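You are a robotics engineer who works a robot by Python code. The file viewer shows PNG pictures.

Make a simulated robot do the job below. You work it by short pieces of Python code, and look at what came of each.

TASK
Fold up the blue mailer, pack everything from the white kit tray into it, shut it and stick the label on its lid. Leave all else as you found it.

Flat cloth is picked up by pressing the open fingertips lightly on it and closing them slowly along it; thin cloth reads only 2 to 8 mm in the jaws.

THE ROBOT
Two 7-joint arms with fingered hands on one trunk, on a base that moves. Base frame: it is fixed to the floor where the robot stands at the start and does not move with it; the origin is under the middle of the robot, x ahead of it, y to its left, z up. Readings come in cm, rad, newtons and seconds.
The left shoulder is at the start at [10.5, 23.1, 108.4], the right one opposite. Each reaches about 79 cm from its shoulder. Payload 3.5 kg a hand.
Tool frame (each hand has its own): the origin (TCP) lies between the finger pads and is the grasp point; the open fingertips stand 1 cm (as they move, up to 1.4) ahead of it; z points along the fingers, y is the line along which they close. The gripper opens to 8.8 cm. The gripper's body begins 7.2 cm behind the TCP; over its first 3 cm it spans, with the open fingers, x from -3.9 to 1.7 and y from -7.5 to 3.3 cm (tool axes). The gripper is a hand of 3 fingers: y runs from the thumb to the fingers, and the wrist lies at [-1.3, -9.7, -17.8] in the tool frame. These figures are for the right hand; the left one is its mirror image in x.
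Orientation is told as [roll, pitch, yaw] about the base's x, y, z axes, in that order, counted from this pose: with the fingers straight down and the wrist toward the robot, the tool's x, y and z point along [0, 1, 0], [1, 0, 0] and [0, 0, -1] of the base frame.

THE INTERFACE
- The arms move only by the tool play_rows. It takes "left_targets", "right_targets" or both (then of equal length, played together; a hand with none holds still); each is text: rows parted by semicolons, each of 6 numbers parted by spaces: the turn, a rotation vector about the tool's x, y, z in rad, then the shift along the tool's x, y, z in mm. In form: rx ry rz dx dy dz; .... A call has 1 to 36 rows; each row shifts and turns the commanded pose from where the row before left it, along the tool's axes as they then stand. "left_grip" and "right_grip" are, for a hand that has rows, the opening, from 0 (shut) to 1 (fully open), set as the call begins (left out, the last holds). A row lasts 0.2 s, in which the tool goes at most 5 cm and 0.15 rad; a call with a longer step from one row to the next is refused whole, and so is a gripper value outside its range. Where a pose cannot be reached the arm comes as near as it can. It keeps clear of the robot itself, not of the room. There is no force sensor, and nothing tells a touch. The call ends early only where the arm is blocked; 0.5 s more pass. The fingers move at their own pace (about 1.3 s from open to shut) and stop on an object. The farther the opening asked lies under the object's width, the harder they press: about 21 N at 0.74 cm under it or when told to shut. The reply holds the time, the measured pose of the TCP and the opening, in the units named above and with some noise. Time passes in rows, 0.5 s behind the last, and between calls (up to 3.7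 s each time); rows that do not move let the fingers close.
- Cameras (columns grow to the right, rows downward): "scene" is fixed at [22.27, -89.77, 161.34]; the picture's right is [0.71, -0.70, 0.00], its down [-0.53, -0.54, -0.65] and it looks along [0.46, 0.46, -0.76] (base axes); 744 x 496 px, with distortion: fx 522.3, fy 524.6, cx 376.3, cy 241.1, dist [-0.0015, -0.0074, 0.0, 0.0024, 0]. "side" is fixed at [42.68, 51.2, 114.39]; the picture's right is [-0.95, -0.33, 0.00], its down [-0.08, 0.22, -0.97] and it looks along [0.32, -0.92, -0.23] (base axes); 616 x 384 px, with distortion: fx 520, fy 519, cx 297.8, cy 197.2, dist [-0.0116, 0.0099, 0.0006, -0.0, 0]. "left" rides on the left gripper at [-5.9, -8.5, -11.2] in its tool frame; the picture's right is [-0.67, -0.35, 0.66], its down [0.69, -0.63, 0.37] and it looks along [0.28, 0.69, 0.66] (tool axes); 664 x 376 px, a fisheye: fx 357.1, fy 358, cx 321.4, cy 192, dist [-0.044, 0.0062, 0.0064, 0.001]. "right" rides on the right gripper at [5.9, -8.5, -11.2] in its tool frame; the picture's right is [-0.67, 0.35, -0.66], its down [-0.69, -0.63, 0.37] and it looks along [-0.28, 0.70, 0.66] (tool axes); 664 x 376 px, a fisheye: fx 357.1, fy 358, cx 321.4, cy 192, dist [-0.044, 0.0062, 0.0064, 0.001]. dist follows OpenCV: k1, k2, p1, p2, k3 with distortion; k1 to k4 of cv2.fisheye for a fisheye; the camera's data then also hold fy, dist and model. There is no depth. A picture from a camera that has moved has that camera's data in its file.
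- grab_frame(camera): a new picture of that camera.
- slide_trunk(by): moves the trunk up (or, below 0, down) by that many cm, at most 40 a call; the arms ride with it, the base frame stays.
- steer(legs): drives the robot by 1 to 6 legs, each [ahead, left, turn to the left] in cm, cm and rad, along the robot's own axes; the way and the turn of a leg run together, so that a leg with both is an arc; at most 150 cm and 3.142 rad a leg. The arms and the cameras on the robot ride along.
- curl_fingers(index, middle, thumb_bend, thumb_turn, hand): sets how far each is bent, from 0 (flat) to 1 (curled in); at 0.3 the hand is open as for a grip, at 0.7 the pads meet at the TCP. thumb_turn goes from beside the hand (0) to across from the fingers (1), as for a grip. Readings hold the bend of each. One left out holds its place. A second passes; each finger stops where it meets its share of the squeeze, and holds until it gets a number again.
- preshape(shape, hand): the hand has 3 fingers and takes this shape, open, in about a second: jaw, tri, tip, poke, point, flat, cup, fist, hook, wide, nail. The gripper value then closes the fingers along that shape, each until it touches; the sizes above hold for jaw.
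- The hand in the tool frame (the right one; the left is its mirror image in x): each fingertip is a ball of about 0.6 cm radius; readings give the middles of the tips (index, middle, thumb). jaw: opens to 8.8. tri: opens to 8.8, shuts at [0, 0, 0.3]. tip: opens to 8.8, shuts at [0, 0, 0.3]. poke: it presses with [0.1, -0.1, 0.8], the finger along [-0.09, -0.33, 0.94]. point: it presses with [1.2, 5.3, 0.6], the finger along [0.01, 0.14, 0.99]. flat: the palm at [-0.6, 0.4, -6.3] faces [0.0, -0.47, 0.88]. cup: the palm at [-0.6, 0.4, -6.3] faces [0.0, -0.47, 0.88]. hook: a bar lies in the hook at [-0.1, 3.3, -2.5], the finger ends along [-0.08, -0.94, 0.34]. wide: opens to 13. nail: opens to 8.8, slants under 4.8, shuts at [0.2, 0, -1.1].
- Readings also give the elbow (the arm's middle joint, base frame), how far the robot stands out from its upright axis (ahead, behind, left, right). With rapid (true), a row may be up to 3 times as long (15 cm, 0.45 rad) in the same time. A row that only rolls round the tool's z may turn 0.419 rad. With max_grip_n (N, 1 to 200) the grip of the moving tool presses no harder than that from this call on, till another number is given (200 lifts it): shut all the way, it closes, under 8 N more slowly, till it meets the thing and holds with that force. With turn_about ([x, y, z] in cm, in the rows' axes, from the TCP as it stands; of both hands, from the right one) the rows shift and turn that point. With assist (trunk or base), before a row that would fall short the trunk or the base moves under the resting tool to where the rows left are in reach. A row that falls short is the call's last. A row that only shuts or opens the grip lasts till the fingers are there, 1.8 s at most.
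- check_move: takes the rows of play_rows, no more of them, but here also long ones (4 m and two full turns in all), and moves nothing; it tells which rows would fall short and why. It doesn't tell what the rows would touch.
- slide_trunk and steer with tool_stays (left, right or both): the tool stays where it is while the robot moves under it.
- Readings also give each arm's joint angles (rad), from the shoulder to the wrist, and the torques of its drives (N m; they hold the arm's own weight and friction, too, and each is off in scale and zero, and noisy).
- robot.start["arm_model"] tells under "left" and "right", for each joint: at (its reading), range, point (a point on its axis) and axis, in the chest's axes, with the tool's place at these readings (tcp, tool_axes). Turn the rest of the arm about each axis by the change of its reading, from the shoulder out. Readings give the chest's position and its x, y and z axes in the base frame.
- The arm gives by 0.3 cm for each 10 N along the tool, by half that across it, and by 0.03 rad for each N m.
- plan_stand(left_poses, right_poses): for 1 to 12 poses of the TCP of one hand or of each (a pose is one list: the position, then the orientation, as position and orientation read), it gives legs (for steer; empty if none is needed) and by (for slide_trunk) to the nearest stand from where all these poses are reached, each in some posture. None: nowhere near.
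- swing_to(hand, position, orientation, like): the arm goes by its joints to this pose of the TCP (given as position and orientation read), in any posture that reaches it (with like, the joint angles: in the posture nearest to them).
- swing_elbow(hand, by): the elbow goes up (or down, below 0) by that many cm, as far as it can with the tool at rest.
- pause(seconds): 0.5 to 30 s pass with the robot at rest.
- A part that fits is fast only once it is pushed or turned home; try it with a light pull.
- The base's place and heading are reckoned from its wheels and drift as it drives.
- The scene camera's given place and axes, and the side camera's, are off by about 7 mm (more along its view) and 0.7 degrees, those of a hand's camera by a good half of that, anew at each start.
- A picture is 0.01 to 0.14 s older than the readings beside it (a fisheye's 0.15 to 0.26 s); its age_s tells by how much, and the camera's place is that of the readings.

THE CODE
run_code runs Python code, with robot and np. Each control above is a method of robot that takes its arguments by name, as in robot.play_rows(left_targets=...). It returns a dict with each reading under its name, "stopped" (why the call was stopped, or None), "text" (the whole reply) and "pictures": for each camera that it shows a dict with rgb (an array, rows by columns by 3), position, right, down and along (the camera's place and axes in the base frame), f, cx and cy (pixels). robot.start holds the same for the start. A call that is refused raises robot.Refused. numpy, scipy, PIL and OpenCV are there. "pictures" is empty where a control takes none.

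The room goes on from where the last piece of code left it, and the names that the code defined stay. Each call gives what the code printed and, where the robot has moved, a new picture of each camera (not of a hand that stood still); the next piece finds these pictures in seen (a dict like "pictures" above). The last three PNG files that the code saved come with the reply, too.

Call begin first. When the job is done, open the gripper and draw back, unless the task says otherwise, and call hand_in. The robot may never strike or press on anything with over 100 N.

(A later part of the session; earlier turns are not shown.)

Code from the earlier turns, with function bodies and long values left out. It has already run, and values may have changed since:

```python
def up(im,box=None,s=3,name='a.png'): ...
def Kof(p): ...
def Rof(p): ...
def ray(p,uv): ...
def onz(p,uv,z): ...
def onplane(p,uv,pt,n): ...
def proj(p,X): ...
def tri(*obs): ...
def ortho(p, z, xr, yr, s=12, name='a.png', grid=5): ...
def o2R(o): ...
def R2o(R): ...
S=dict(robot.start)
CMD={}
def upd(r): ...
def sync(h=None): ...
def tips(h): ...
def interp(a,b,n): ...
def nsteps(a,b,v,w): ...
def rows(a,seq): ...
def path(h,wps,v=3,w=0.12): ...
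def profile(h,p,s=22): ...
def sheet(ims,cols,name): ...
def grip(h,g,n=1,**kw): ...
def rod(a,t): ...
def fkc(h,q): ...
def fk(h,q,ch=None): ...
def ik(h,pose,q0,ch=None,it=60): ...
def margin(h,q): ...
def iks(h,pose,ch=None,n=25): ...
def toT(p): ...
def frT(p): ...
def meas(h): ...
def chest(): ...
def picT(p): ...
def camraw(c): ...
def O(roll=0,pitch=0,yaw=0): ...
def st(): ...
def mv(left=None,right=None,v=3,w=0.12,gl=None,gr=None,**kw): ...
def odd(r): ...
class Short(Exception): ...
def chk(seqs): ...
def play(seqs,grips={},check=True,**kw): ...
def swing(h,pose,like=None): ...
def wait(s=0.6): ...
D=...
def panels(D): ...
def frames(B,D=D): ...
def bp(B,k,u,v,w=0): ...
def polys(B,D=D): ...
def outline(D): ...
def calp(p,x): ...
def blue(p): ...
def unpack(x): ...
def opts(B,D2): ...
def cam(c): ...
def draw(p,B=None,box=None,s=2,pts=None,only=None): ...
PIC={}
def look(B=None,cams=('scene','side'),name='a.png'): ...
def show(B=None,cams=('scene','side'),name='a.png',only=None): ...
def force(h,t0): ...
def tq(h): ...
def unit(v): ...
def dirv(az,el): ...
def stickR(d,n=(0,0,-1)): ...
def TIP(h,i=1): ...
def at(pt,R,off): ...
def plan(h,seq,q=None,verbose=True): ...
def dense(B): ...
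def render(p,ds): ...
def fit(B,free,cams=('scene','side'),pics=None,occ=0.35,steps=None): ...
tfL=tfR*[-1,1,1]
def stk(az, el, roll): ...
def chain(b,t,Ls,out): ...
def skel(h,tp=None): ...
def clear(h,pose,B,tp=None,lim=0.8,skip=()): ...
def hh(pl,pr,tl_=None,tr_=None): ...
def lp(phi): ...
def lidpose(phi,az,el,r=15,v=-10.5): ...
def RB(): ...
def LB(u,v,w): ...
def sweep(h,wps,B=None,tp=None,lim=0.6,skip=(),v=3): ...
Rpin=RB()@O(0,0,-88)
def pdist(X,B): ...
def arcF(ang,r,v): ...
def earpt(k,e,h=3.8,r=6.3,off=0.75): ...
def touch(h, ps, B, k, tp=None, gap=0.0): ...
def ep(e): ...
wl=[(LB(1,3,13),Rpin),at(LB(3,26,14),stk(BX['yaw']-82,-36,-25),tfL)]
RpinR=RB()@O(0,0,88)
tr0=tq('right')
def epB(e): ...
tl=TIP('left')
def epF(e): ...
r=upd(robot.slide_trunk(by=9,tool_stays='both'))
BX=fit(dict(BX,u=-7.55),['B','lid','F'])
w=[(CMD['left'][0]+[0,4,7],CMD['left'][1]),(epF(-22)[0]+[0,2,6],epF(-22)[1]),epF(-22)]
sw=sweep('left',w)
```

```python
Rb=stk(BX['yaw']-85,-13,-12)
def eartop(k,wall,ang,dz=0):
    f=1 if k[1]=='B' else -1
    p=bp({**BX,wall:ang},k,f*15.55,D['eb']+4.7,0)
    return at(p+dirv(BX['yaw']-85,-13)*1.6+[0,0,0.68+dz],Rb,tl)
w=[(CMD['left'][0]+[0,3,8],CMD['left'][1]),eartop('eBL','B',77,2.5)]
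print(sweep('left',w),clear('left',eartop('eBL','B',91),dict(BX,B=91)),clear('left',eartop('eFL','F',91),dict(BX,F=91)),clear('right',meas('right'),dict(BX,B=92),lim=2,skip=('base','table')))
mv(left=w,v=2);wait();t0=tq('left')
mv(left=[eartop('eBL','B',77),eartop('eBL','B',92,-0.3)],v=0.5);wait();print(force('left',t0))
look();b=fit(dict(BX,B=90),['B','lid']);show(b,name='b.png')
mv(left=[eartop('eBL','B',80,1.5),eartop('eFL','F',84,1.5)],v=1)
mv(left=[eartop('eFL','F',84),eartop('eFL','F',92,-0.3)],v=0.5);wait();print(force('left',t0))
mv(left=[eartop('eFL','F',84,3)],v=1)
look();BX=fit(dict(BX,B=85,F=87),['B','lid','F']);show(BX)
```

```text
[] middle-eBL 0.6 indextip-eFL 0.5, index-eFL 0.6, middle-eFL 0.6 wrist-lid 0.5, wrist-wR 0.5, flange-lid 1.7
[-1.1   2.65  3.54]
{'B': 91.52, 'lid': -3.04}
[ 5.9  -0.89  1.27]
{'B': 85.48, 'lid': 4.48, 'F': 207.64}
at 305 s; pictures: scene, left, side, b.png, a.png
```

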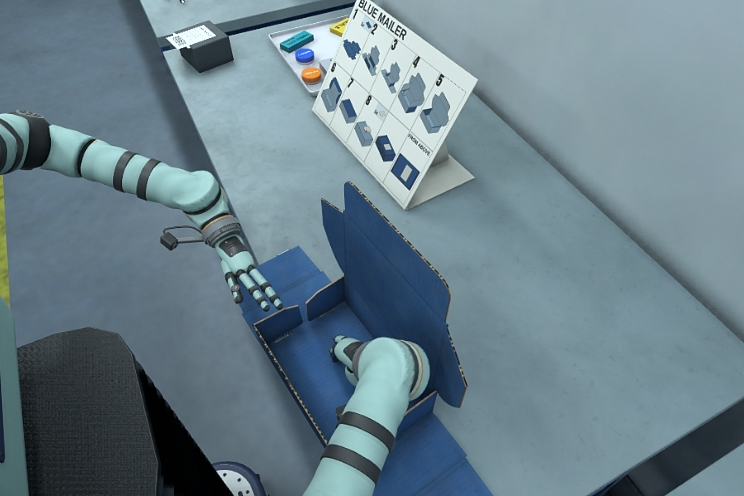

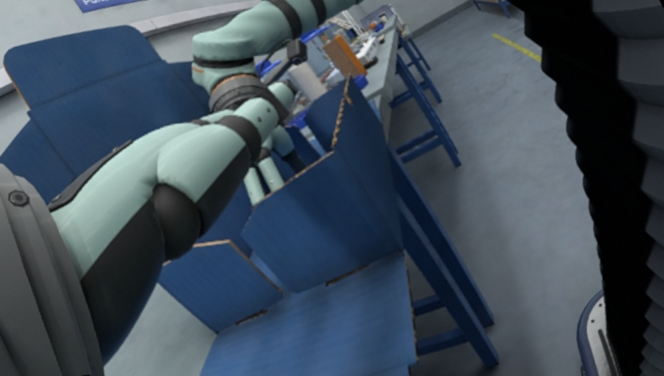

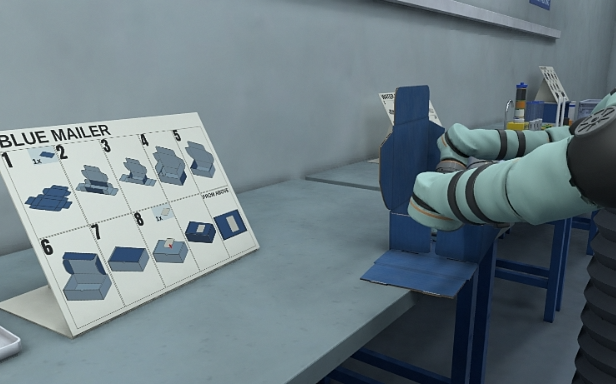

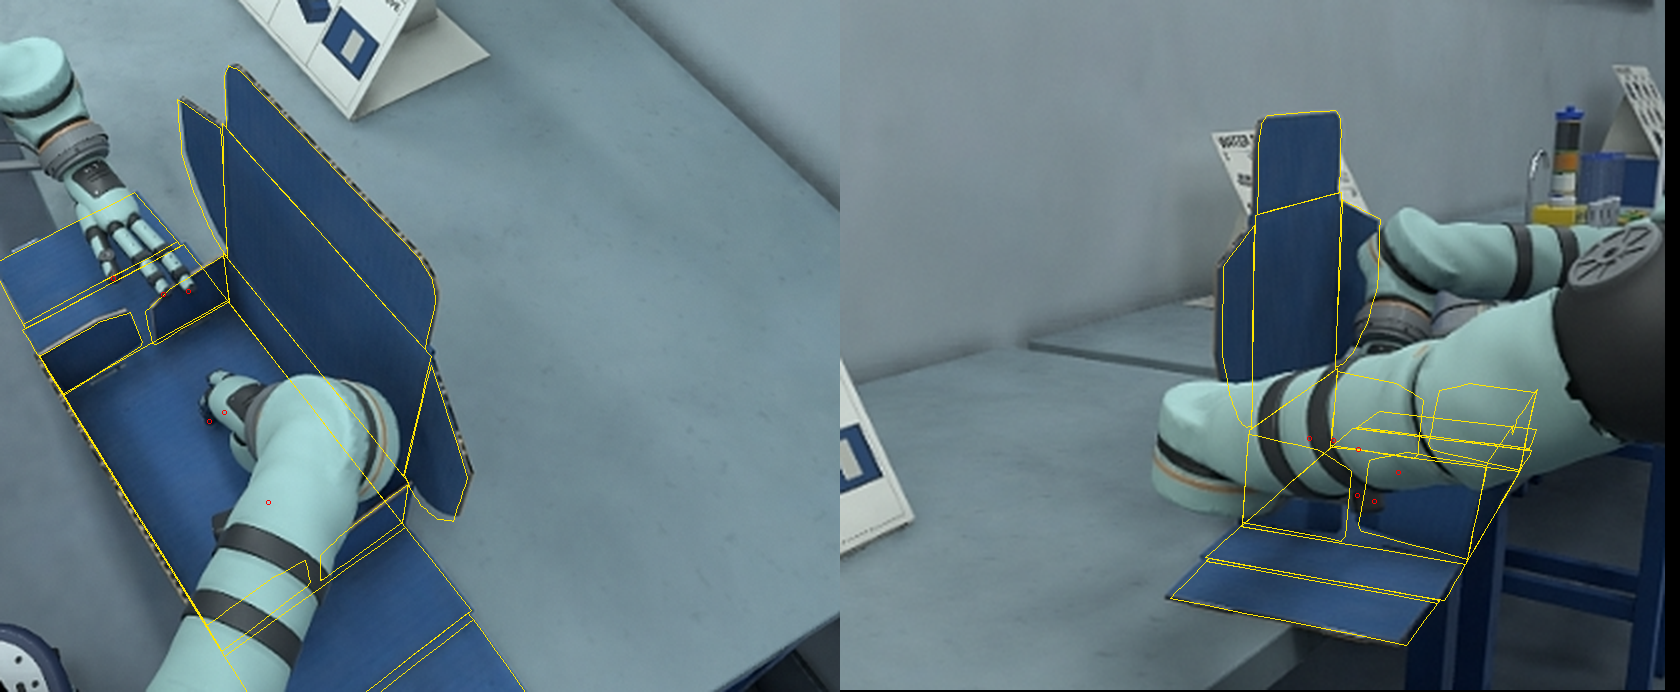

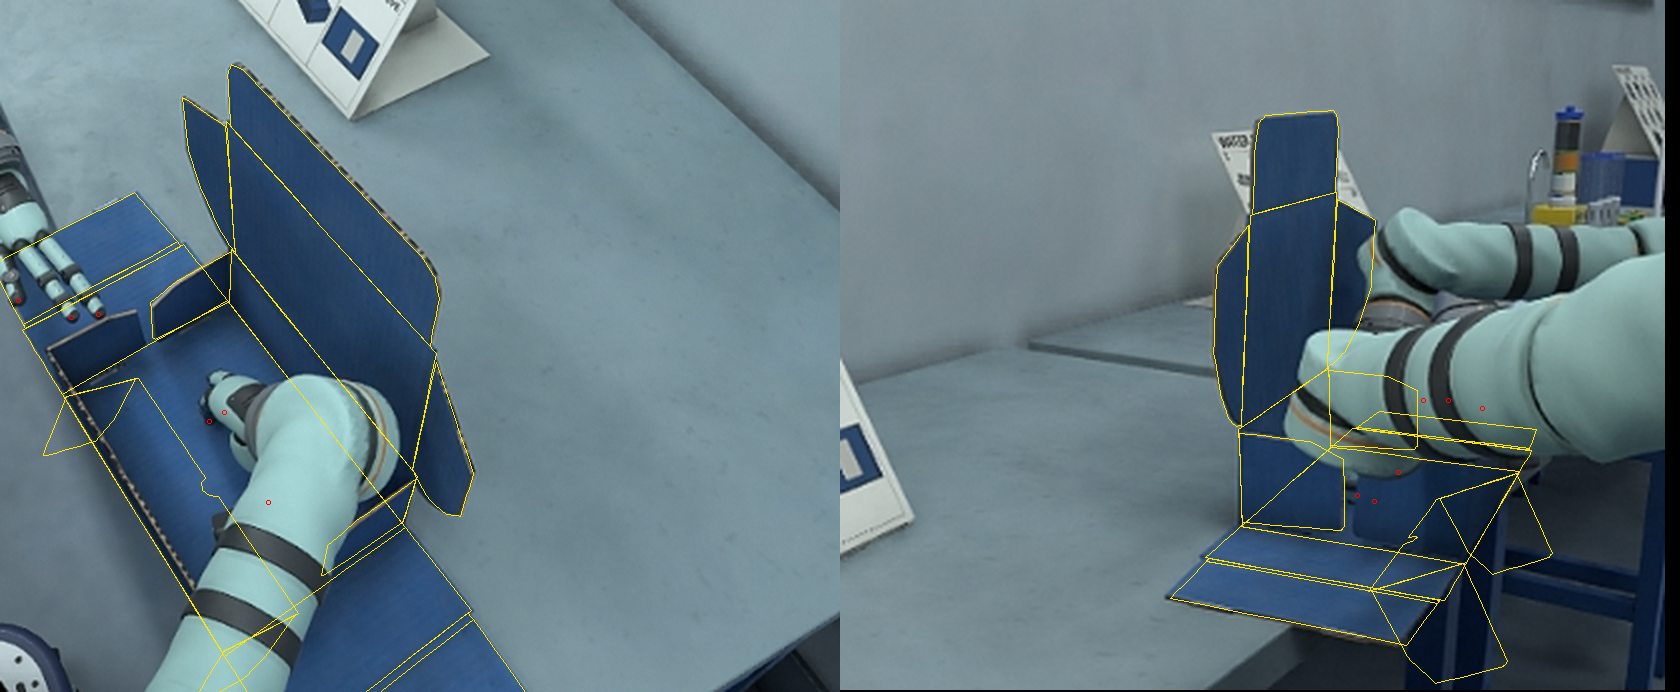

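```python
BX.update(F=89,B=87,lid=2,eFL=88)
_fit=fit
def fit(B,free,cams=('scene','side'),rng=14,**kw):
    o=_fit(B,free,cams,**kw);bad=[k for k in free if abs(o[k]-B.get(k,0))>rng]
    if bad:
        print('ran away',bad);fr=[k for k in free if k not in bad]
        return _fit(B,fr,cams,**kw) if fr else B
    return o
mv(right=[(LB(1,-1,2),RpinR),(LB(0.3,-4.3,2),RpinR)],v=1.5);wait();tr0=tq('right')
mv(right=(LB(0.3,-4.3,0.3),RpinR),v=0.6);print(force('right',tr0))
def sidepose(s,a,h,tp):
    # a: lifting angle of the whole side (to 90), then 90+turn of the inner panel
    if a<=90:
        t=np.radians(a-3.2);p=LB(np.interp(a,[10,60],[-3.8,-1]),s*(13+13.5*np.cos(t)),13.5*np.sin(t))
    else:
        t=np.radians(a-90-7.5);c=np.interp(a,[90,180],[13,12.5]);p=LB(-1,s*(c-5.75*np.sin(t)),7.85+5.75*np.cos(t))
    az=BX['yaw']-s*np.interp(a,[0,60],[72,85]);el=np.interp(a,[0,90,150,215],[-16,-20,-38,-62])
    return at(p,stk(az,el,-s*5),tp)
def sideB(s,a):
    n='L' if s>0 else 'R';return {**BX,'s'+n:min(max(a,0),90),'t'+n:max(a-90,0)/2,'i'+n:max(a-90,0)/2}
tl=TIP('left');p0=sidepose(1,-6,'left',tl)
w=[(CMD['left'][0]+[-1,12,0],CMD['left'][1]),(p0[0]+RB()@[-1,7,7],p0[1]),(p0[0]+RB()@[-1,6,0],p0[1]),p0]
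print(sweep('left',w))
arc=[sidepose(1,a,'left',tl) for a in list(range(0,90,6))+list(range(90,216,10))]
for a in(0,20,50,90,130,180,210): ps=sidepose(1,a,'left',tl);print(a,clear('left',ps,sideB(1,a)),'|',clear('right',CMD['right'],sideB(1,a),skip=('base','table')),hh(ps,CMD['right']))
plan('left',path('left',w+arc));print(chk({'left':path('left',w+arc)}))
```

```text
[-0.89  1.73  9.46]
[(13, 'index-iL 0.1, middle-iL 0.2'), (14, 'index-iL -0.8, middle-iL -0.6')]
0 middle-iL -0.8, index-iL -0.6, indextip-iL -0.2, middletip-iL 0.0 |  ('middletip', 'middle', np.float64(24.7))
20 middle-iL -0.8, index-iL -0.7, indextip-iL -0.1, middletip-iL 0.0 |  ('middletip', 'middle', np.float64(23.6))
50 middle-iL -0.2, middletip-iL 0.0, index-iL 0.2, indextip-iL 0.3 |  ('middletip', 'middle', np.float64(20.7))
90 middletip-iL 0.0, middle-iL 0.2, indextip-iL 0.7 |  ('middletip', 'middle', np.float64(14.7))
130 middletip-iL -0.3, middle-iL 0.1, indextip-iL 0.5 |  ('middletip', 'middle', np.float64(11.1))
180 middletip-iL -0.4, middle-iL 0.1, indextip-iL 0.3, index-iL 0.8 |  ('middletip', 'middle', np.float64(6.5))
210 middletip-iL -0.2, middle-iL 0.2, indextip-iL 0.3, index-iL 0.7 |  ('middletip', 'middle', np.float64(5.3))
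left ok margin 0.08 lowest elbow/wrist 84.8 [ 1.01  0.95 -1.3   1.88  1.62 -1.21  0.19]
(True, 'every row is in reach\nleft fingertips at the last pose, as now bent (base frame): [[45.8, -49.3, 86.5], [47.7, -50.0, 85.8], [43.5, -46.7, 89.5]]')
at 308 s; pictures: scene, right, side
```

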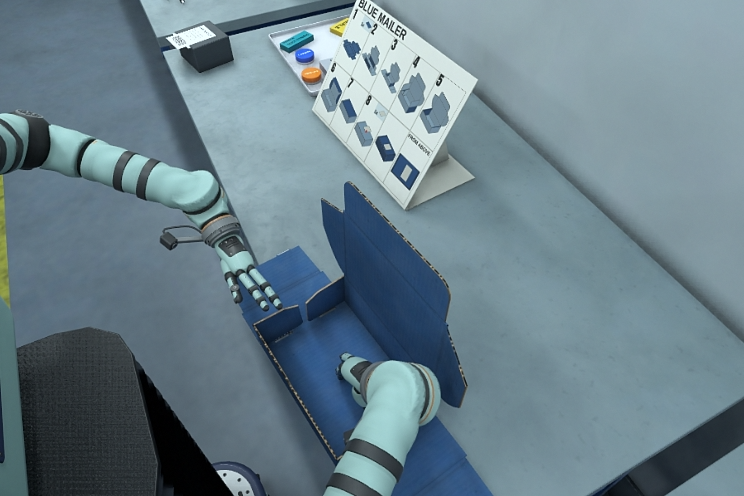

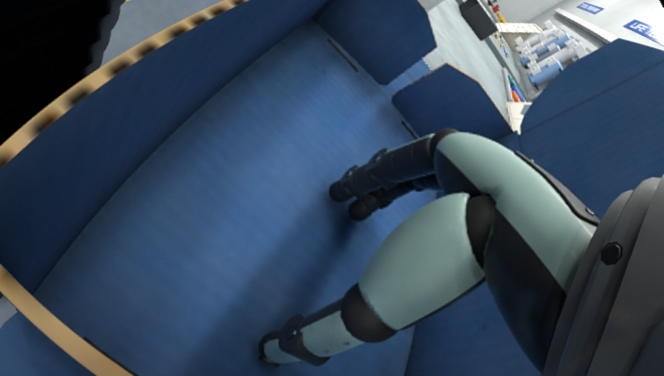

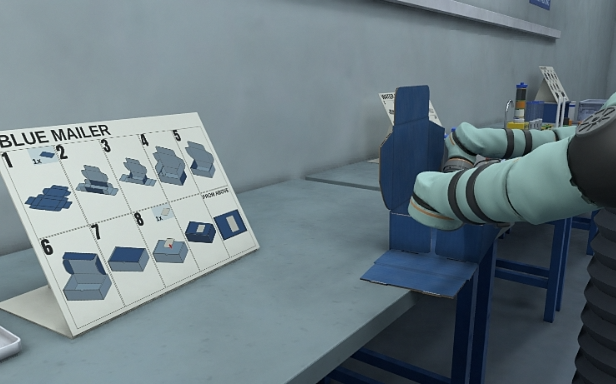

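```python
mv(left=w[:3],v=2.5);mv(left=w[3:],v=1)
mv(left=[sidepose(1,a,'left',tl) for a in list(range(0,91,6))],v=0.8);wait();print(force('right',tr0))
look(sideB(1,90),('scene','side','left','right'))
```

```text
[-1.71 -0.56 12.05]
at 320 s; pictures: scene, left, side, a.png
```

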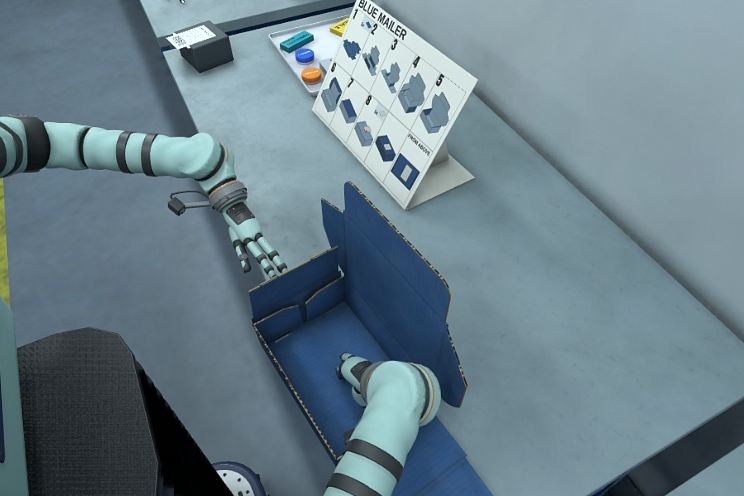

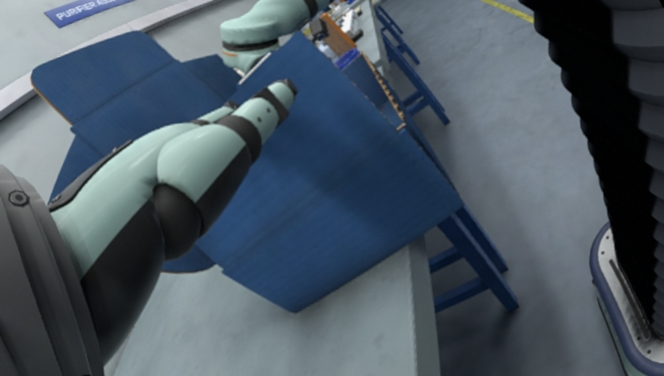

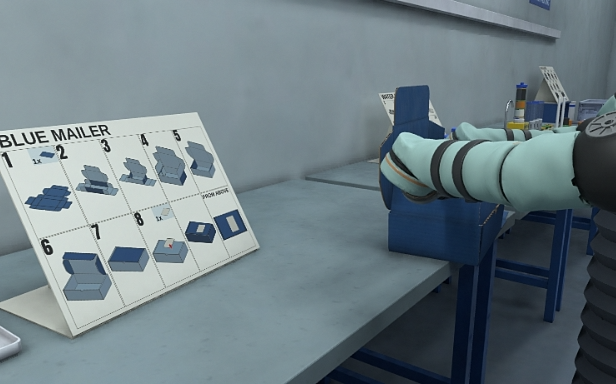

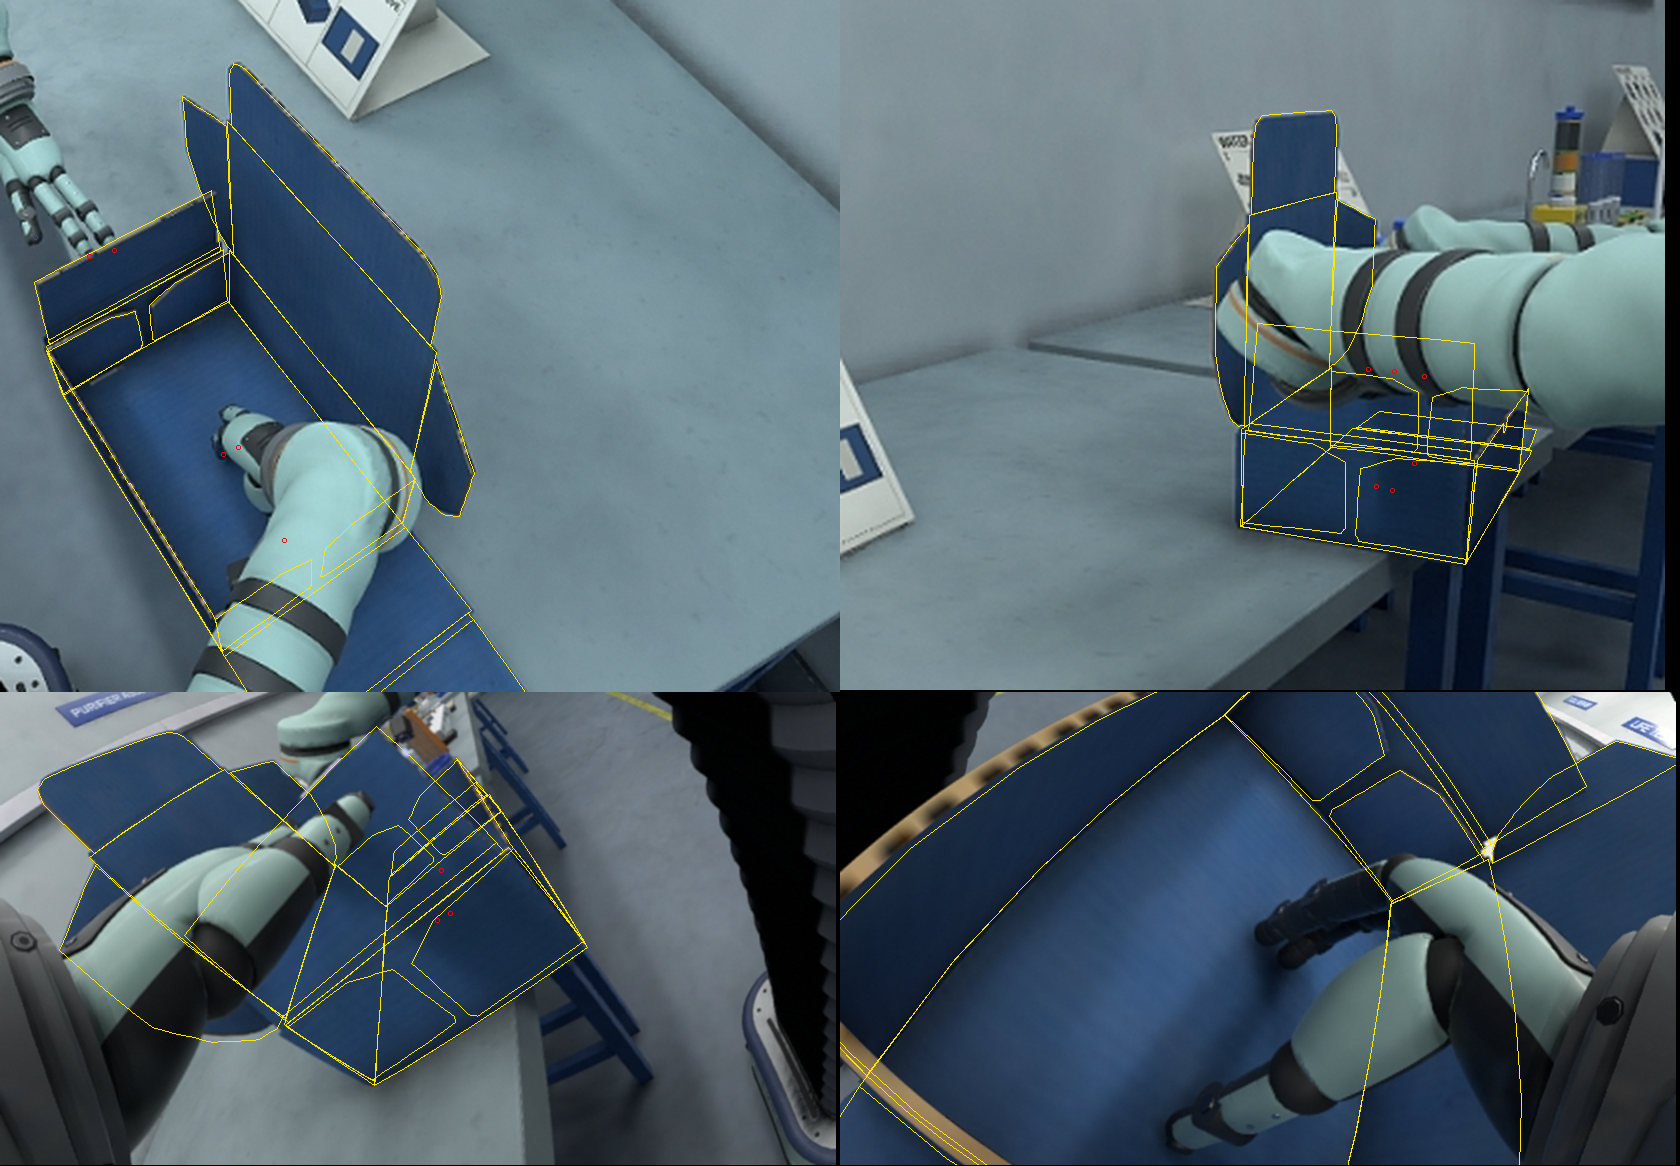

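```python
SCB=(200,150,620,496)
mv(left=[sidepose(1,a,'left',tl) for a in list(range(100,171,10))],v=0.7);wait();print(force('right',tr0),tips('left')[1]-(CMD['left'][0]+CMD['left'][1]@tl))
a=draw(cam('scene'),None,(230,240,400,400),4);b=draw(cam('right'),None,None,1.26)
mv(left=[sidepose(1,a_,'left',tl) for a_ in list(range(180,211,10))],v=0.6);wait();print(force('right',tr0),tips('left')[1]-(CMD['left'][0]+CMD['left'][1]@tl))
sheet([a,draw(cam('scene'),None,(230,240,400,400),4)],2,'b.png')
look(sideB(1,210),('scene','side','left','right'))
```

```text
[-1.75 -1.35 12.62] [0.27 0.21 0.33]
[-1.39 -1.74 13.07] [0.09 0.14 0.06]
at 326 s; pictures: scene, right, left, side, b.png, a.png
```

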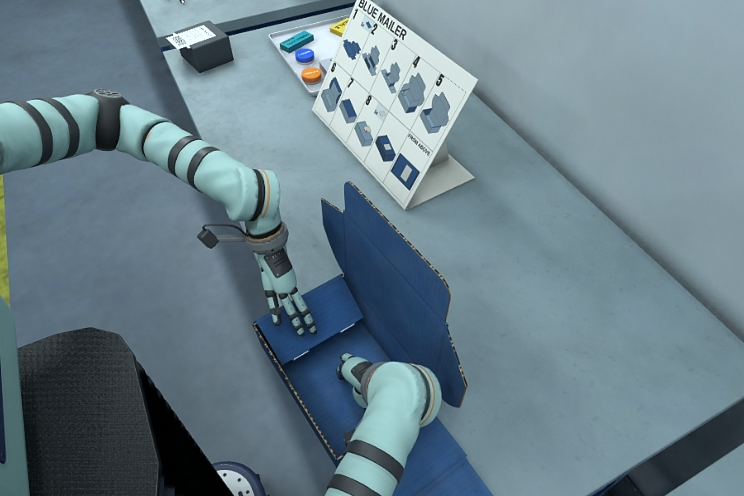

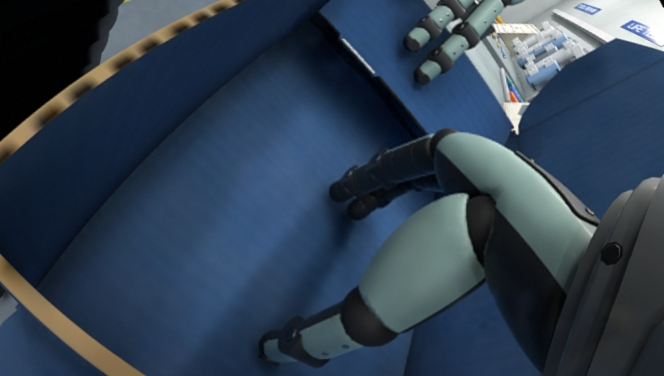

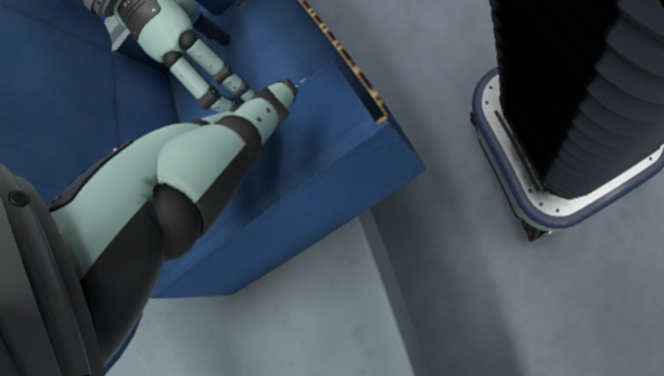

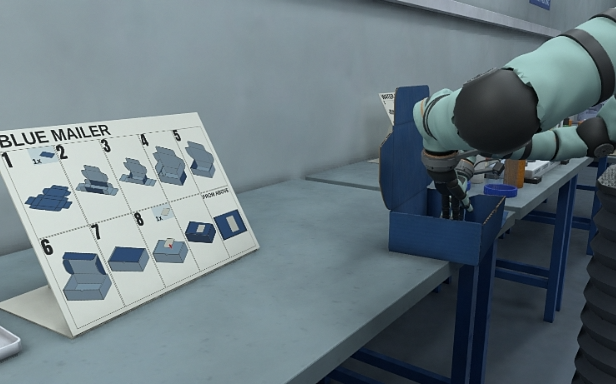

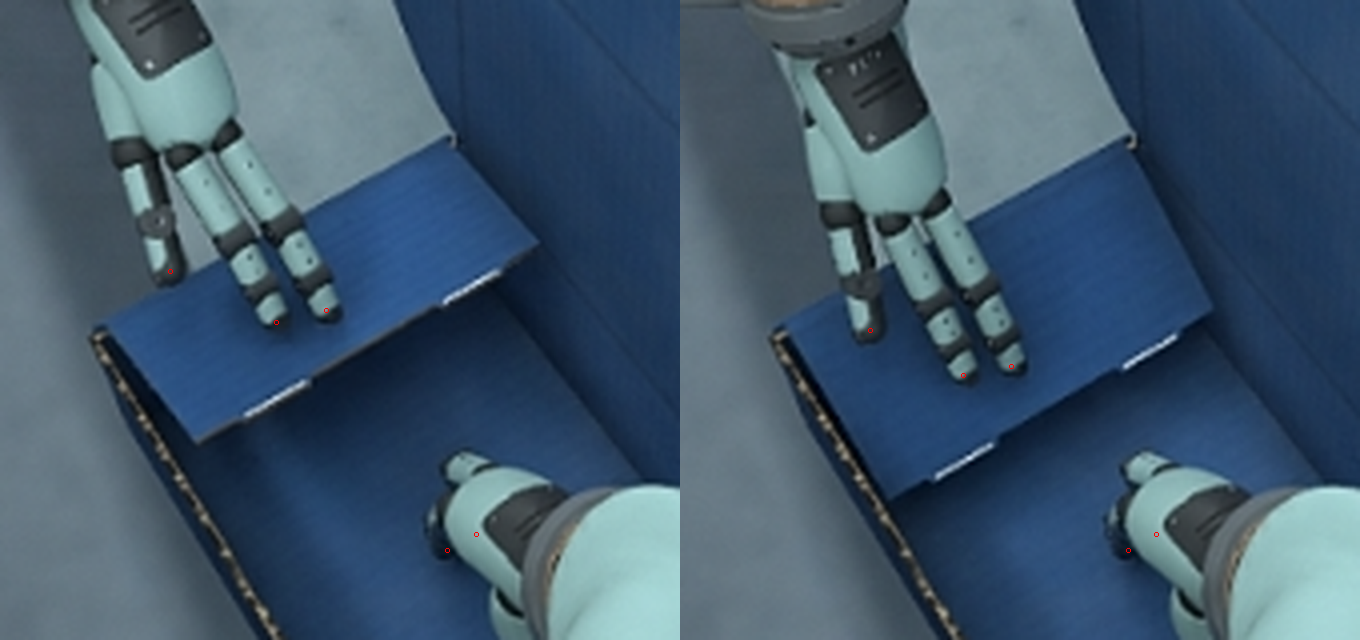

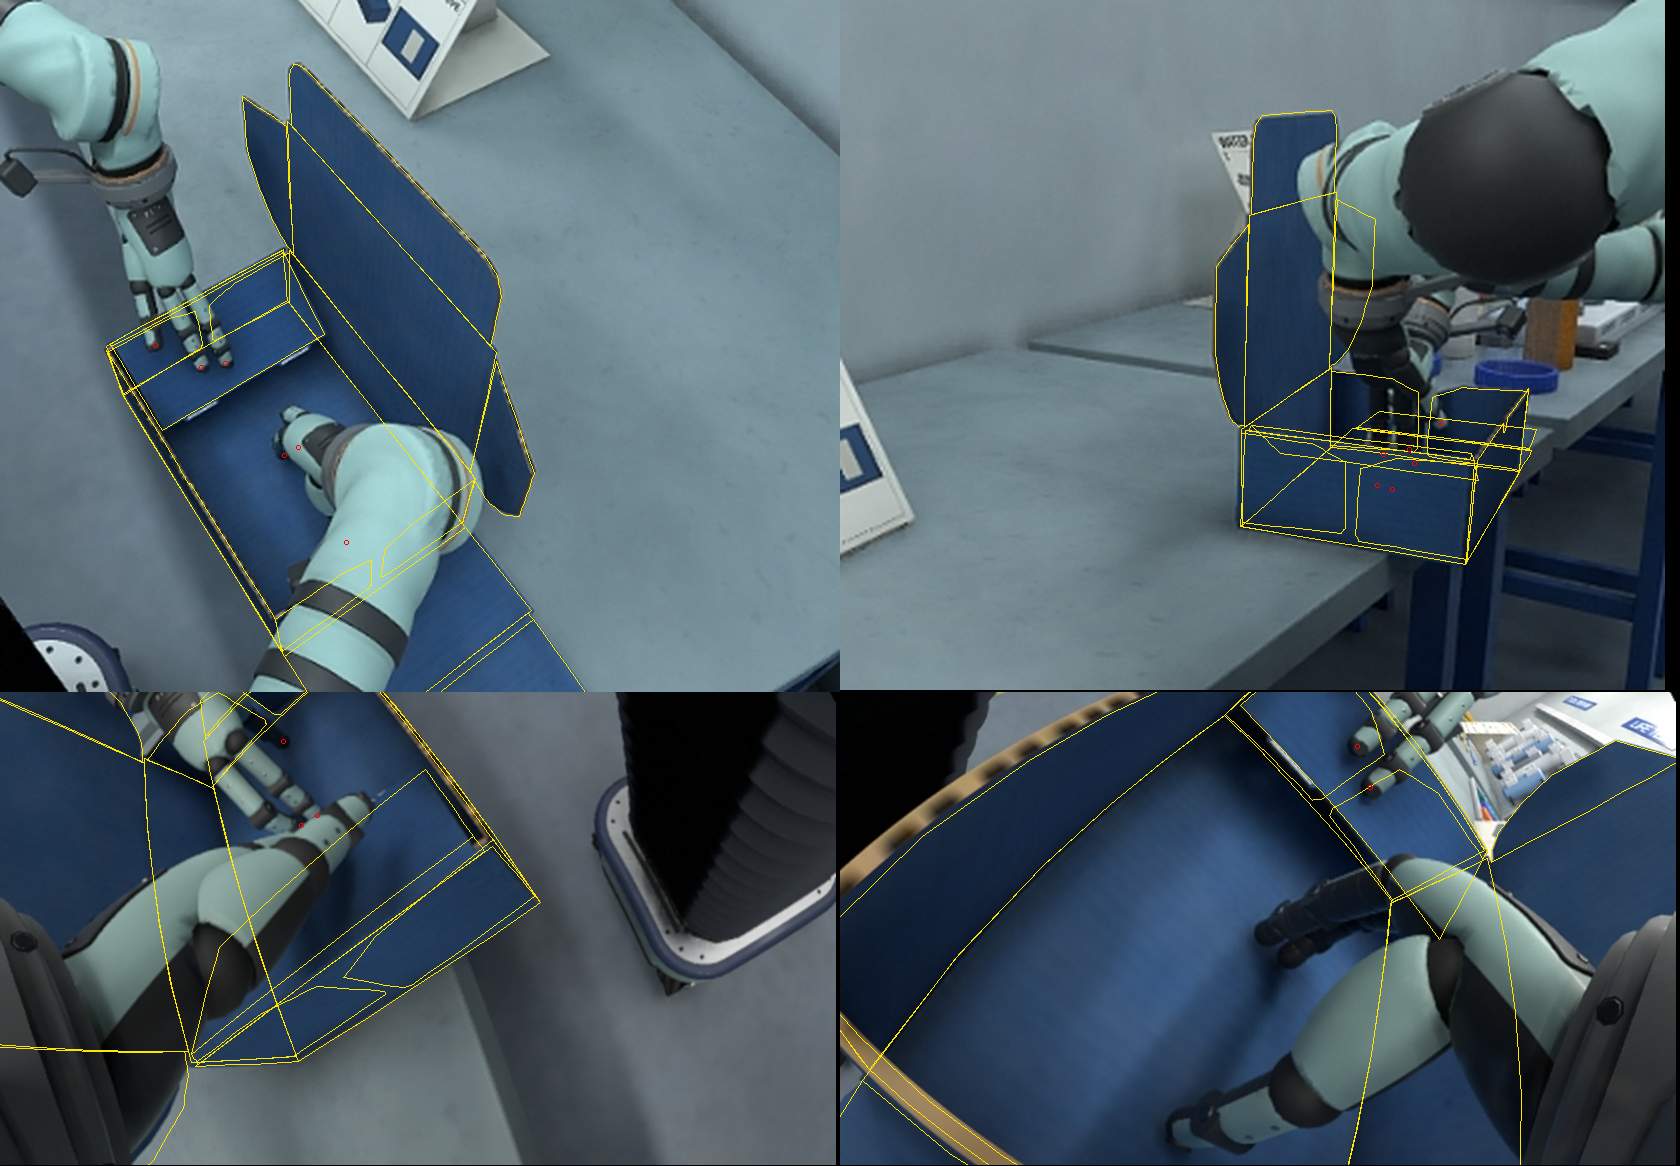

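```python
def sidepose2(s,a,tp,r=5.75):
    t=np.radians(a-90-7.5);p=LB(-0.5,s*(12.45-r*np.sin(t)),7.85+r*np.cos(t))
    el=np.interp(a,[210,245,270],[-60,-88,-104]);e=np.radians(el);az=BX['yaw']-s*86
    d=np.cos(e)*dirv(az,0)+[0,0,np.sin(e)];n=np.sin(e)*dirv(az,0)-[0,0,np.cos(e)]
    return at(p,stickR(d,n),tp)
for a in(220,235,245,260,270): ps=sidepose2(1,a,tl);print(a,clear('left',ps,sideB(1,a)),hh(ps,CMD['right']))
mv(left=[sidepose2(1,a_,tl) for a_ in (218,226,234,240,245)],v=0.5,w=0.08);wait();print(force('right',tr0),tips('left')[1]-(CMD['left'][0]+CMD['left'][1]@tl))
look(sideB(1,245),('scene','side','left','right'))
```

```text
220 middletip-iL -0.1, indextip-iL 0.1, middle-iL 0.3, index-iL 0.5 ('middle', 'middle', np.float64(5.2))
235 middletip-iL -0.1, indextip-iL 0.2, middle-iL 0.3, index-iL 0.6 ('middle', 'middle', np.float64(5.5))
245 middletip-iL -0.1, indextip-iL 0.2, middle-iL 0.3, index-iL 0.6 ('middle', 'middle', np.float64(5.9))
260 middletip-iL -0.0, indextip-iL 0.1, middle-iL 0.3, index-iL 0.5, thumb-tL 0.6, thumb-iL 0.6, thumbtip-iL 0.6 ('middle', 'middle', np.float64(6.5))
270 middletip-iL -0.0, indextip-iL 0.1, thumb-iL 0.2, thumb-tL 0.2, middle-iL 0.3, thumbtip-iL 0.3, index-iL 0.4 ('middle', 'middle', np.float64(6.9))
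[1.67 3.18 9.14] [0.17 0.12 0.11]
at 329 s; pictures: scene, left, side, a.png
```

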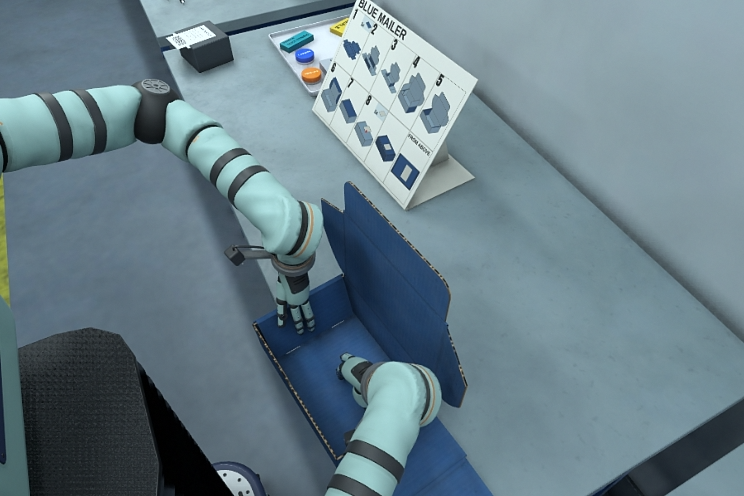

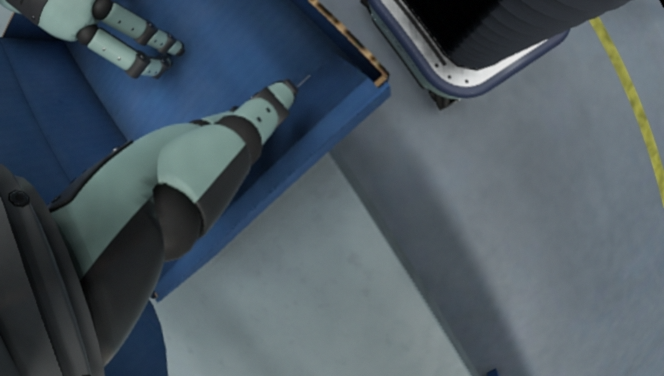

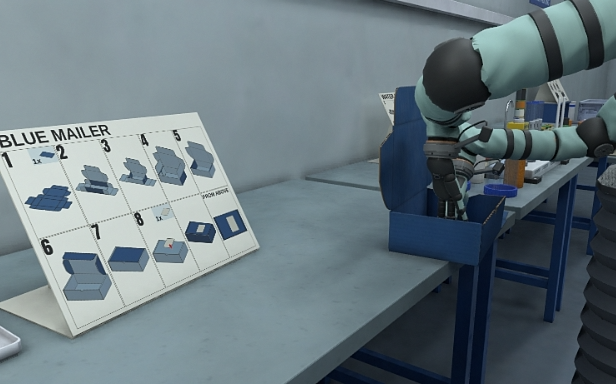

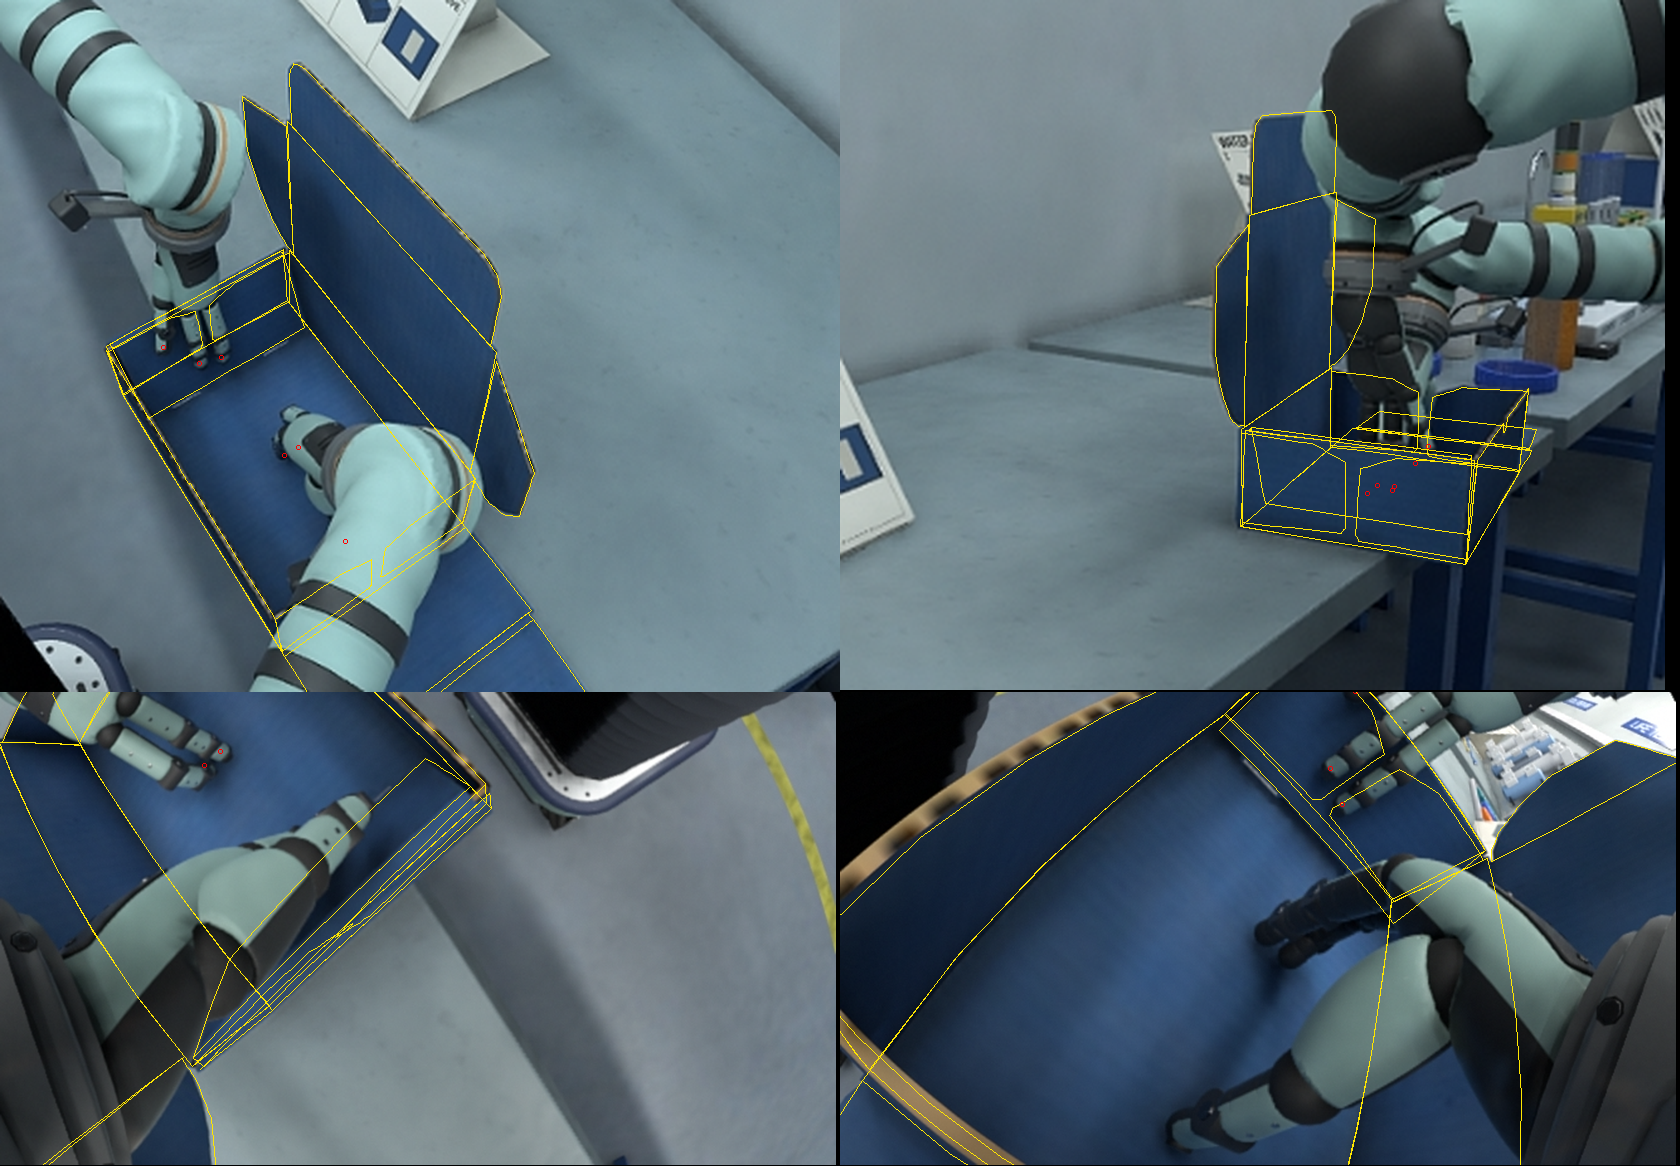

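```python
mv(right=(LB(0.3,-4.3,0.05),RpinR));print(force('right',tr0));t0=tq('left');ims=[]
for a_ in (252,258,264,270):
    mv(left=sidepose2(1,a_,tl,6.0),v=0.3,w=0.05)
    print(a_,force('left',t0),force('right',tr0),(tips('left')[1]-LB(0,0,0))@RB())
    ims.append(draw(cam('scene'),None,(240,260,380,380),5))
sheet(ims,2,'a.png')
```

```text
[-4.   -0.91 17.78]
252 [ 0.56 -1.75 -0.17] [-2.95  1.78 15.75] [-0.37 10.14  2.57]
258 [ 2.67 -2.71  1.79] [-3.62  1.07 16.42] [-0.36  9.89  2.43]
264 [ 1.21 -3.46  0.29] [-5.4   0.3  18.32] [-0.37 10.01  2.26]
270 [ 1.57 -8.5   1.34] [-3.1   6.27 15.06] [-0.24 10.62  2.19]
at 334 s; pictures: scene, left, side, a.png
```

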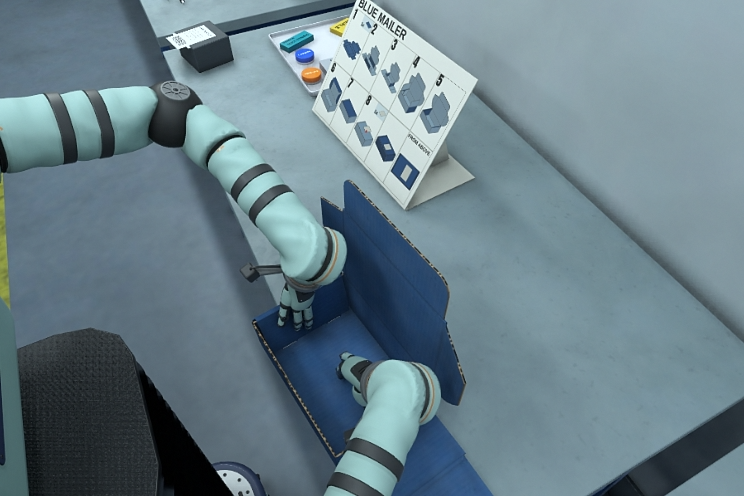

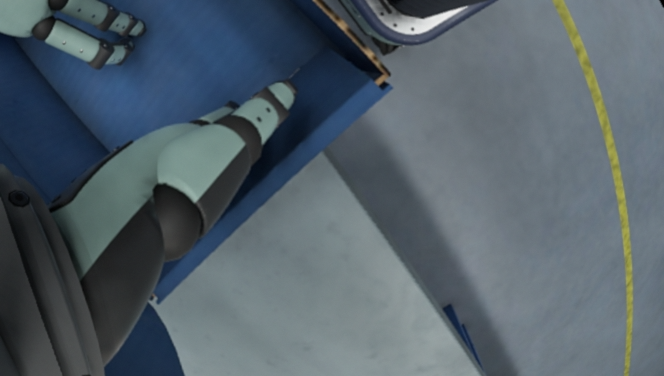

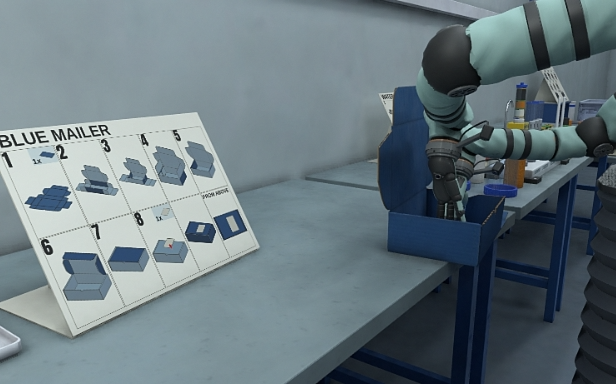

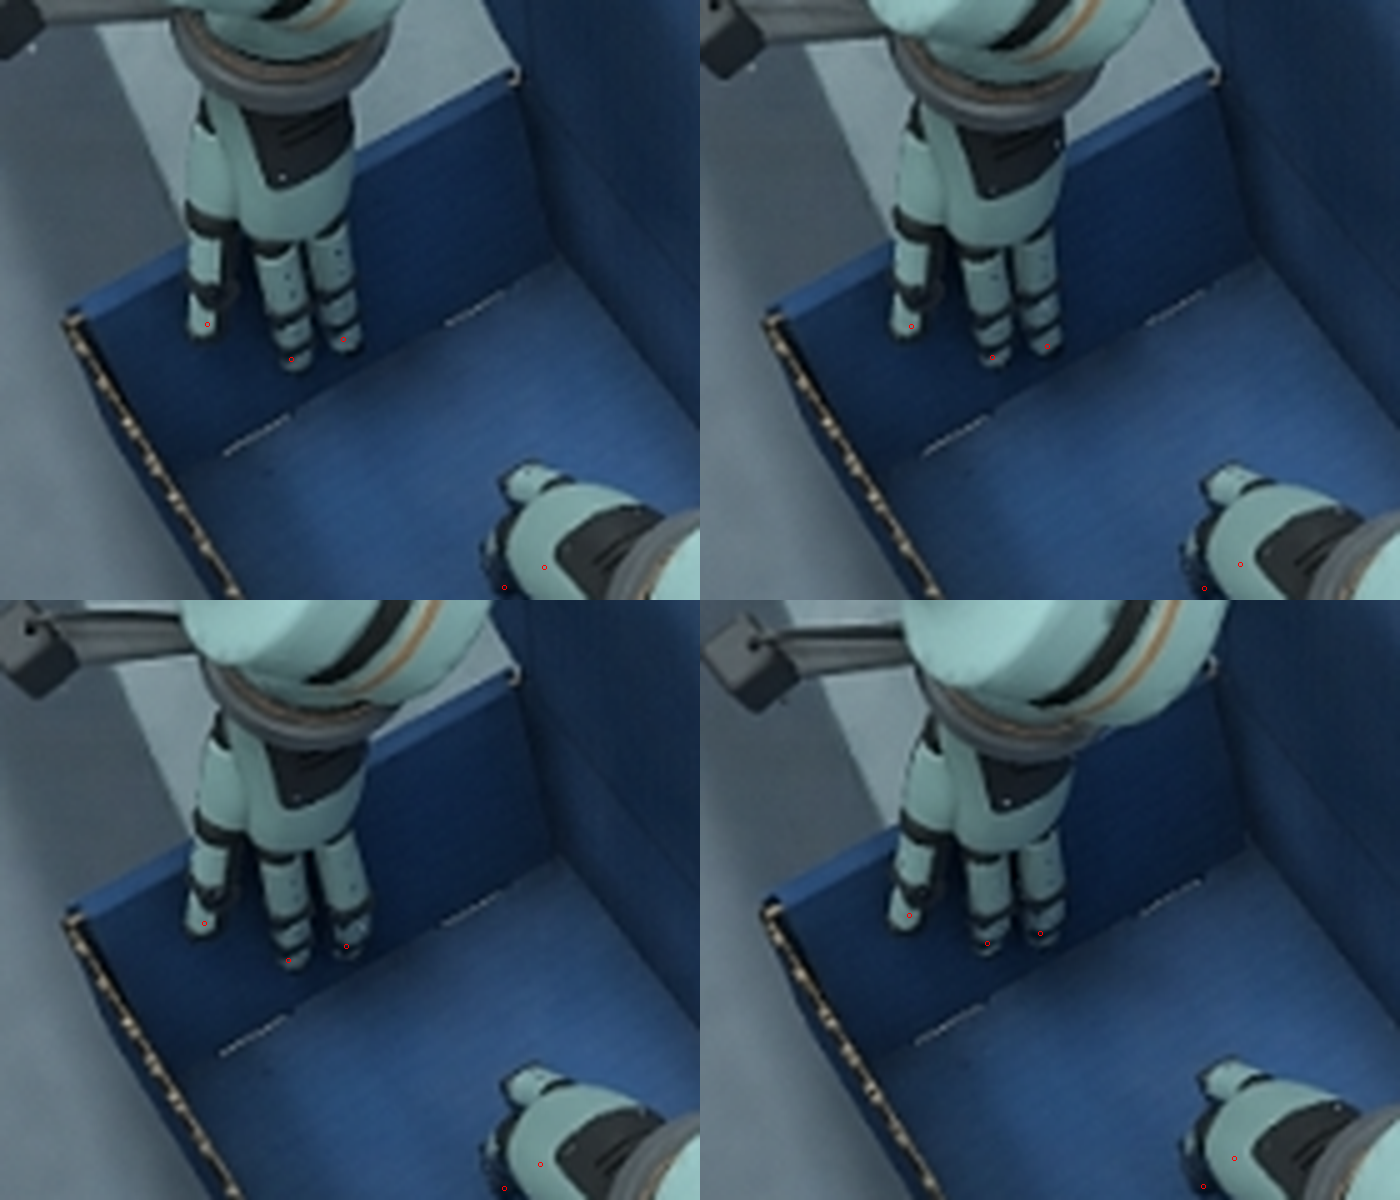

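```python
mv(left=[sidepose2(1,a_,tl,5.9) for a_ in (262,254,246,238,230)],v=0.5,w=0.08);wait()
look();BX=fit(dict(sideB(1,255)),['u','v','yaw','B'])
look(BX,('scene','side','left','right'))
draw(PIC['scene'],None,(240,260,380,380),6).save('b.png')
```

```text
{'u': -7.49, 'v': 1.82, 'yaw': 8.34, 'B': 87.48}
at 337 s; pictures: scene, left, side, a.png, b.png
```

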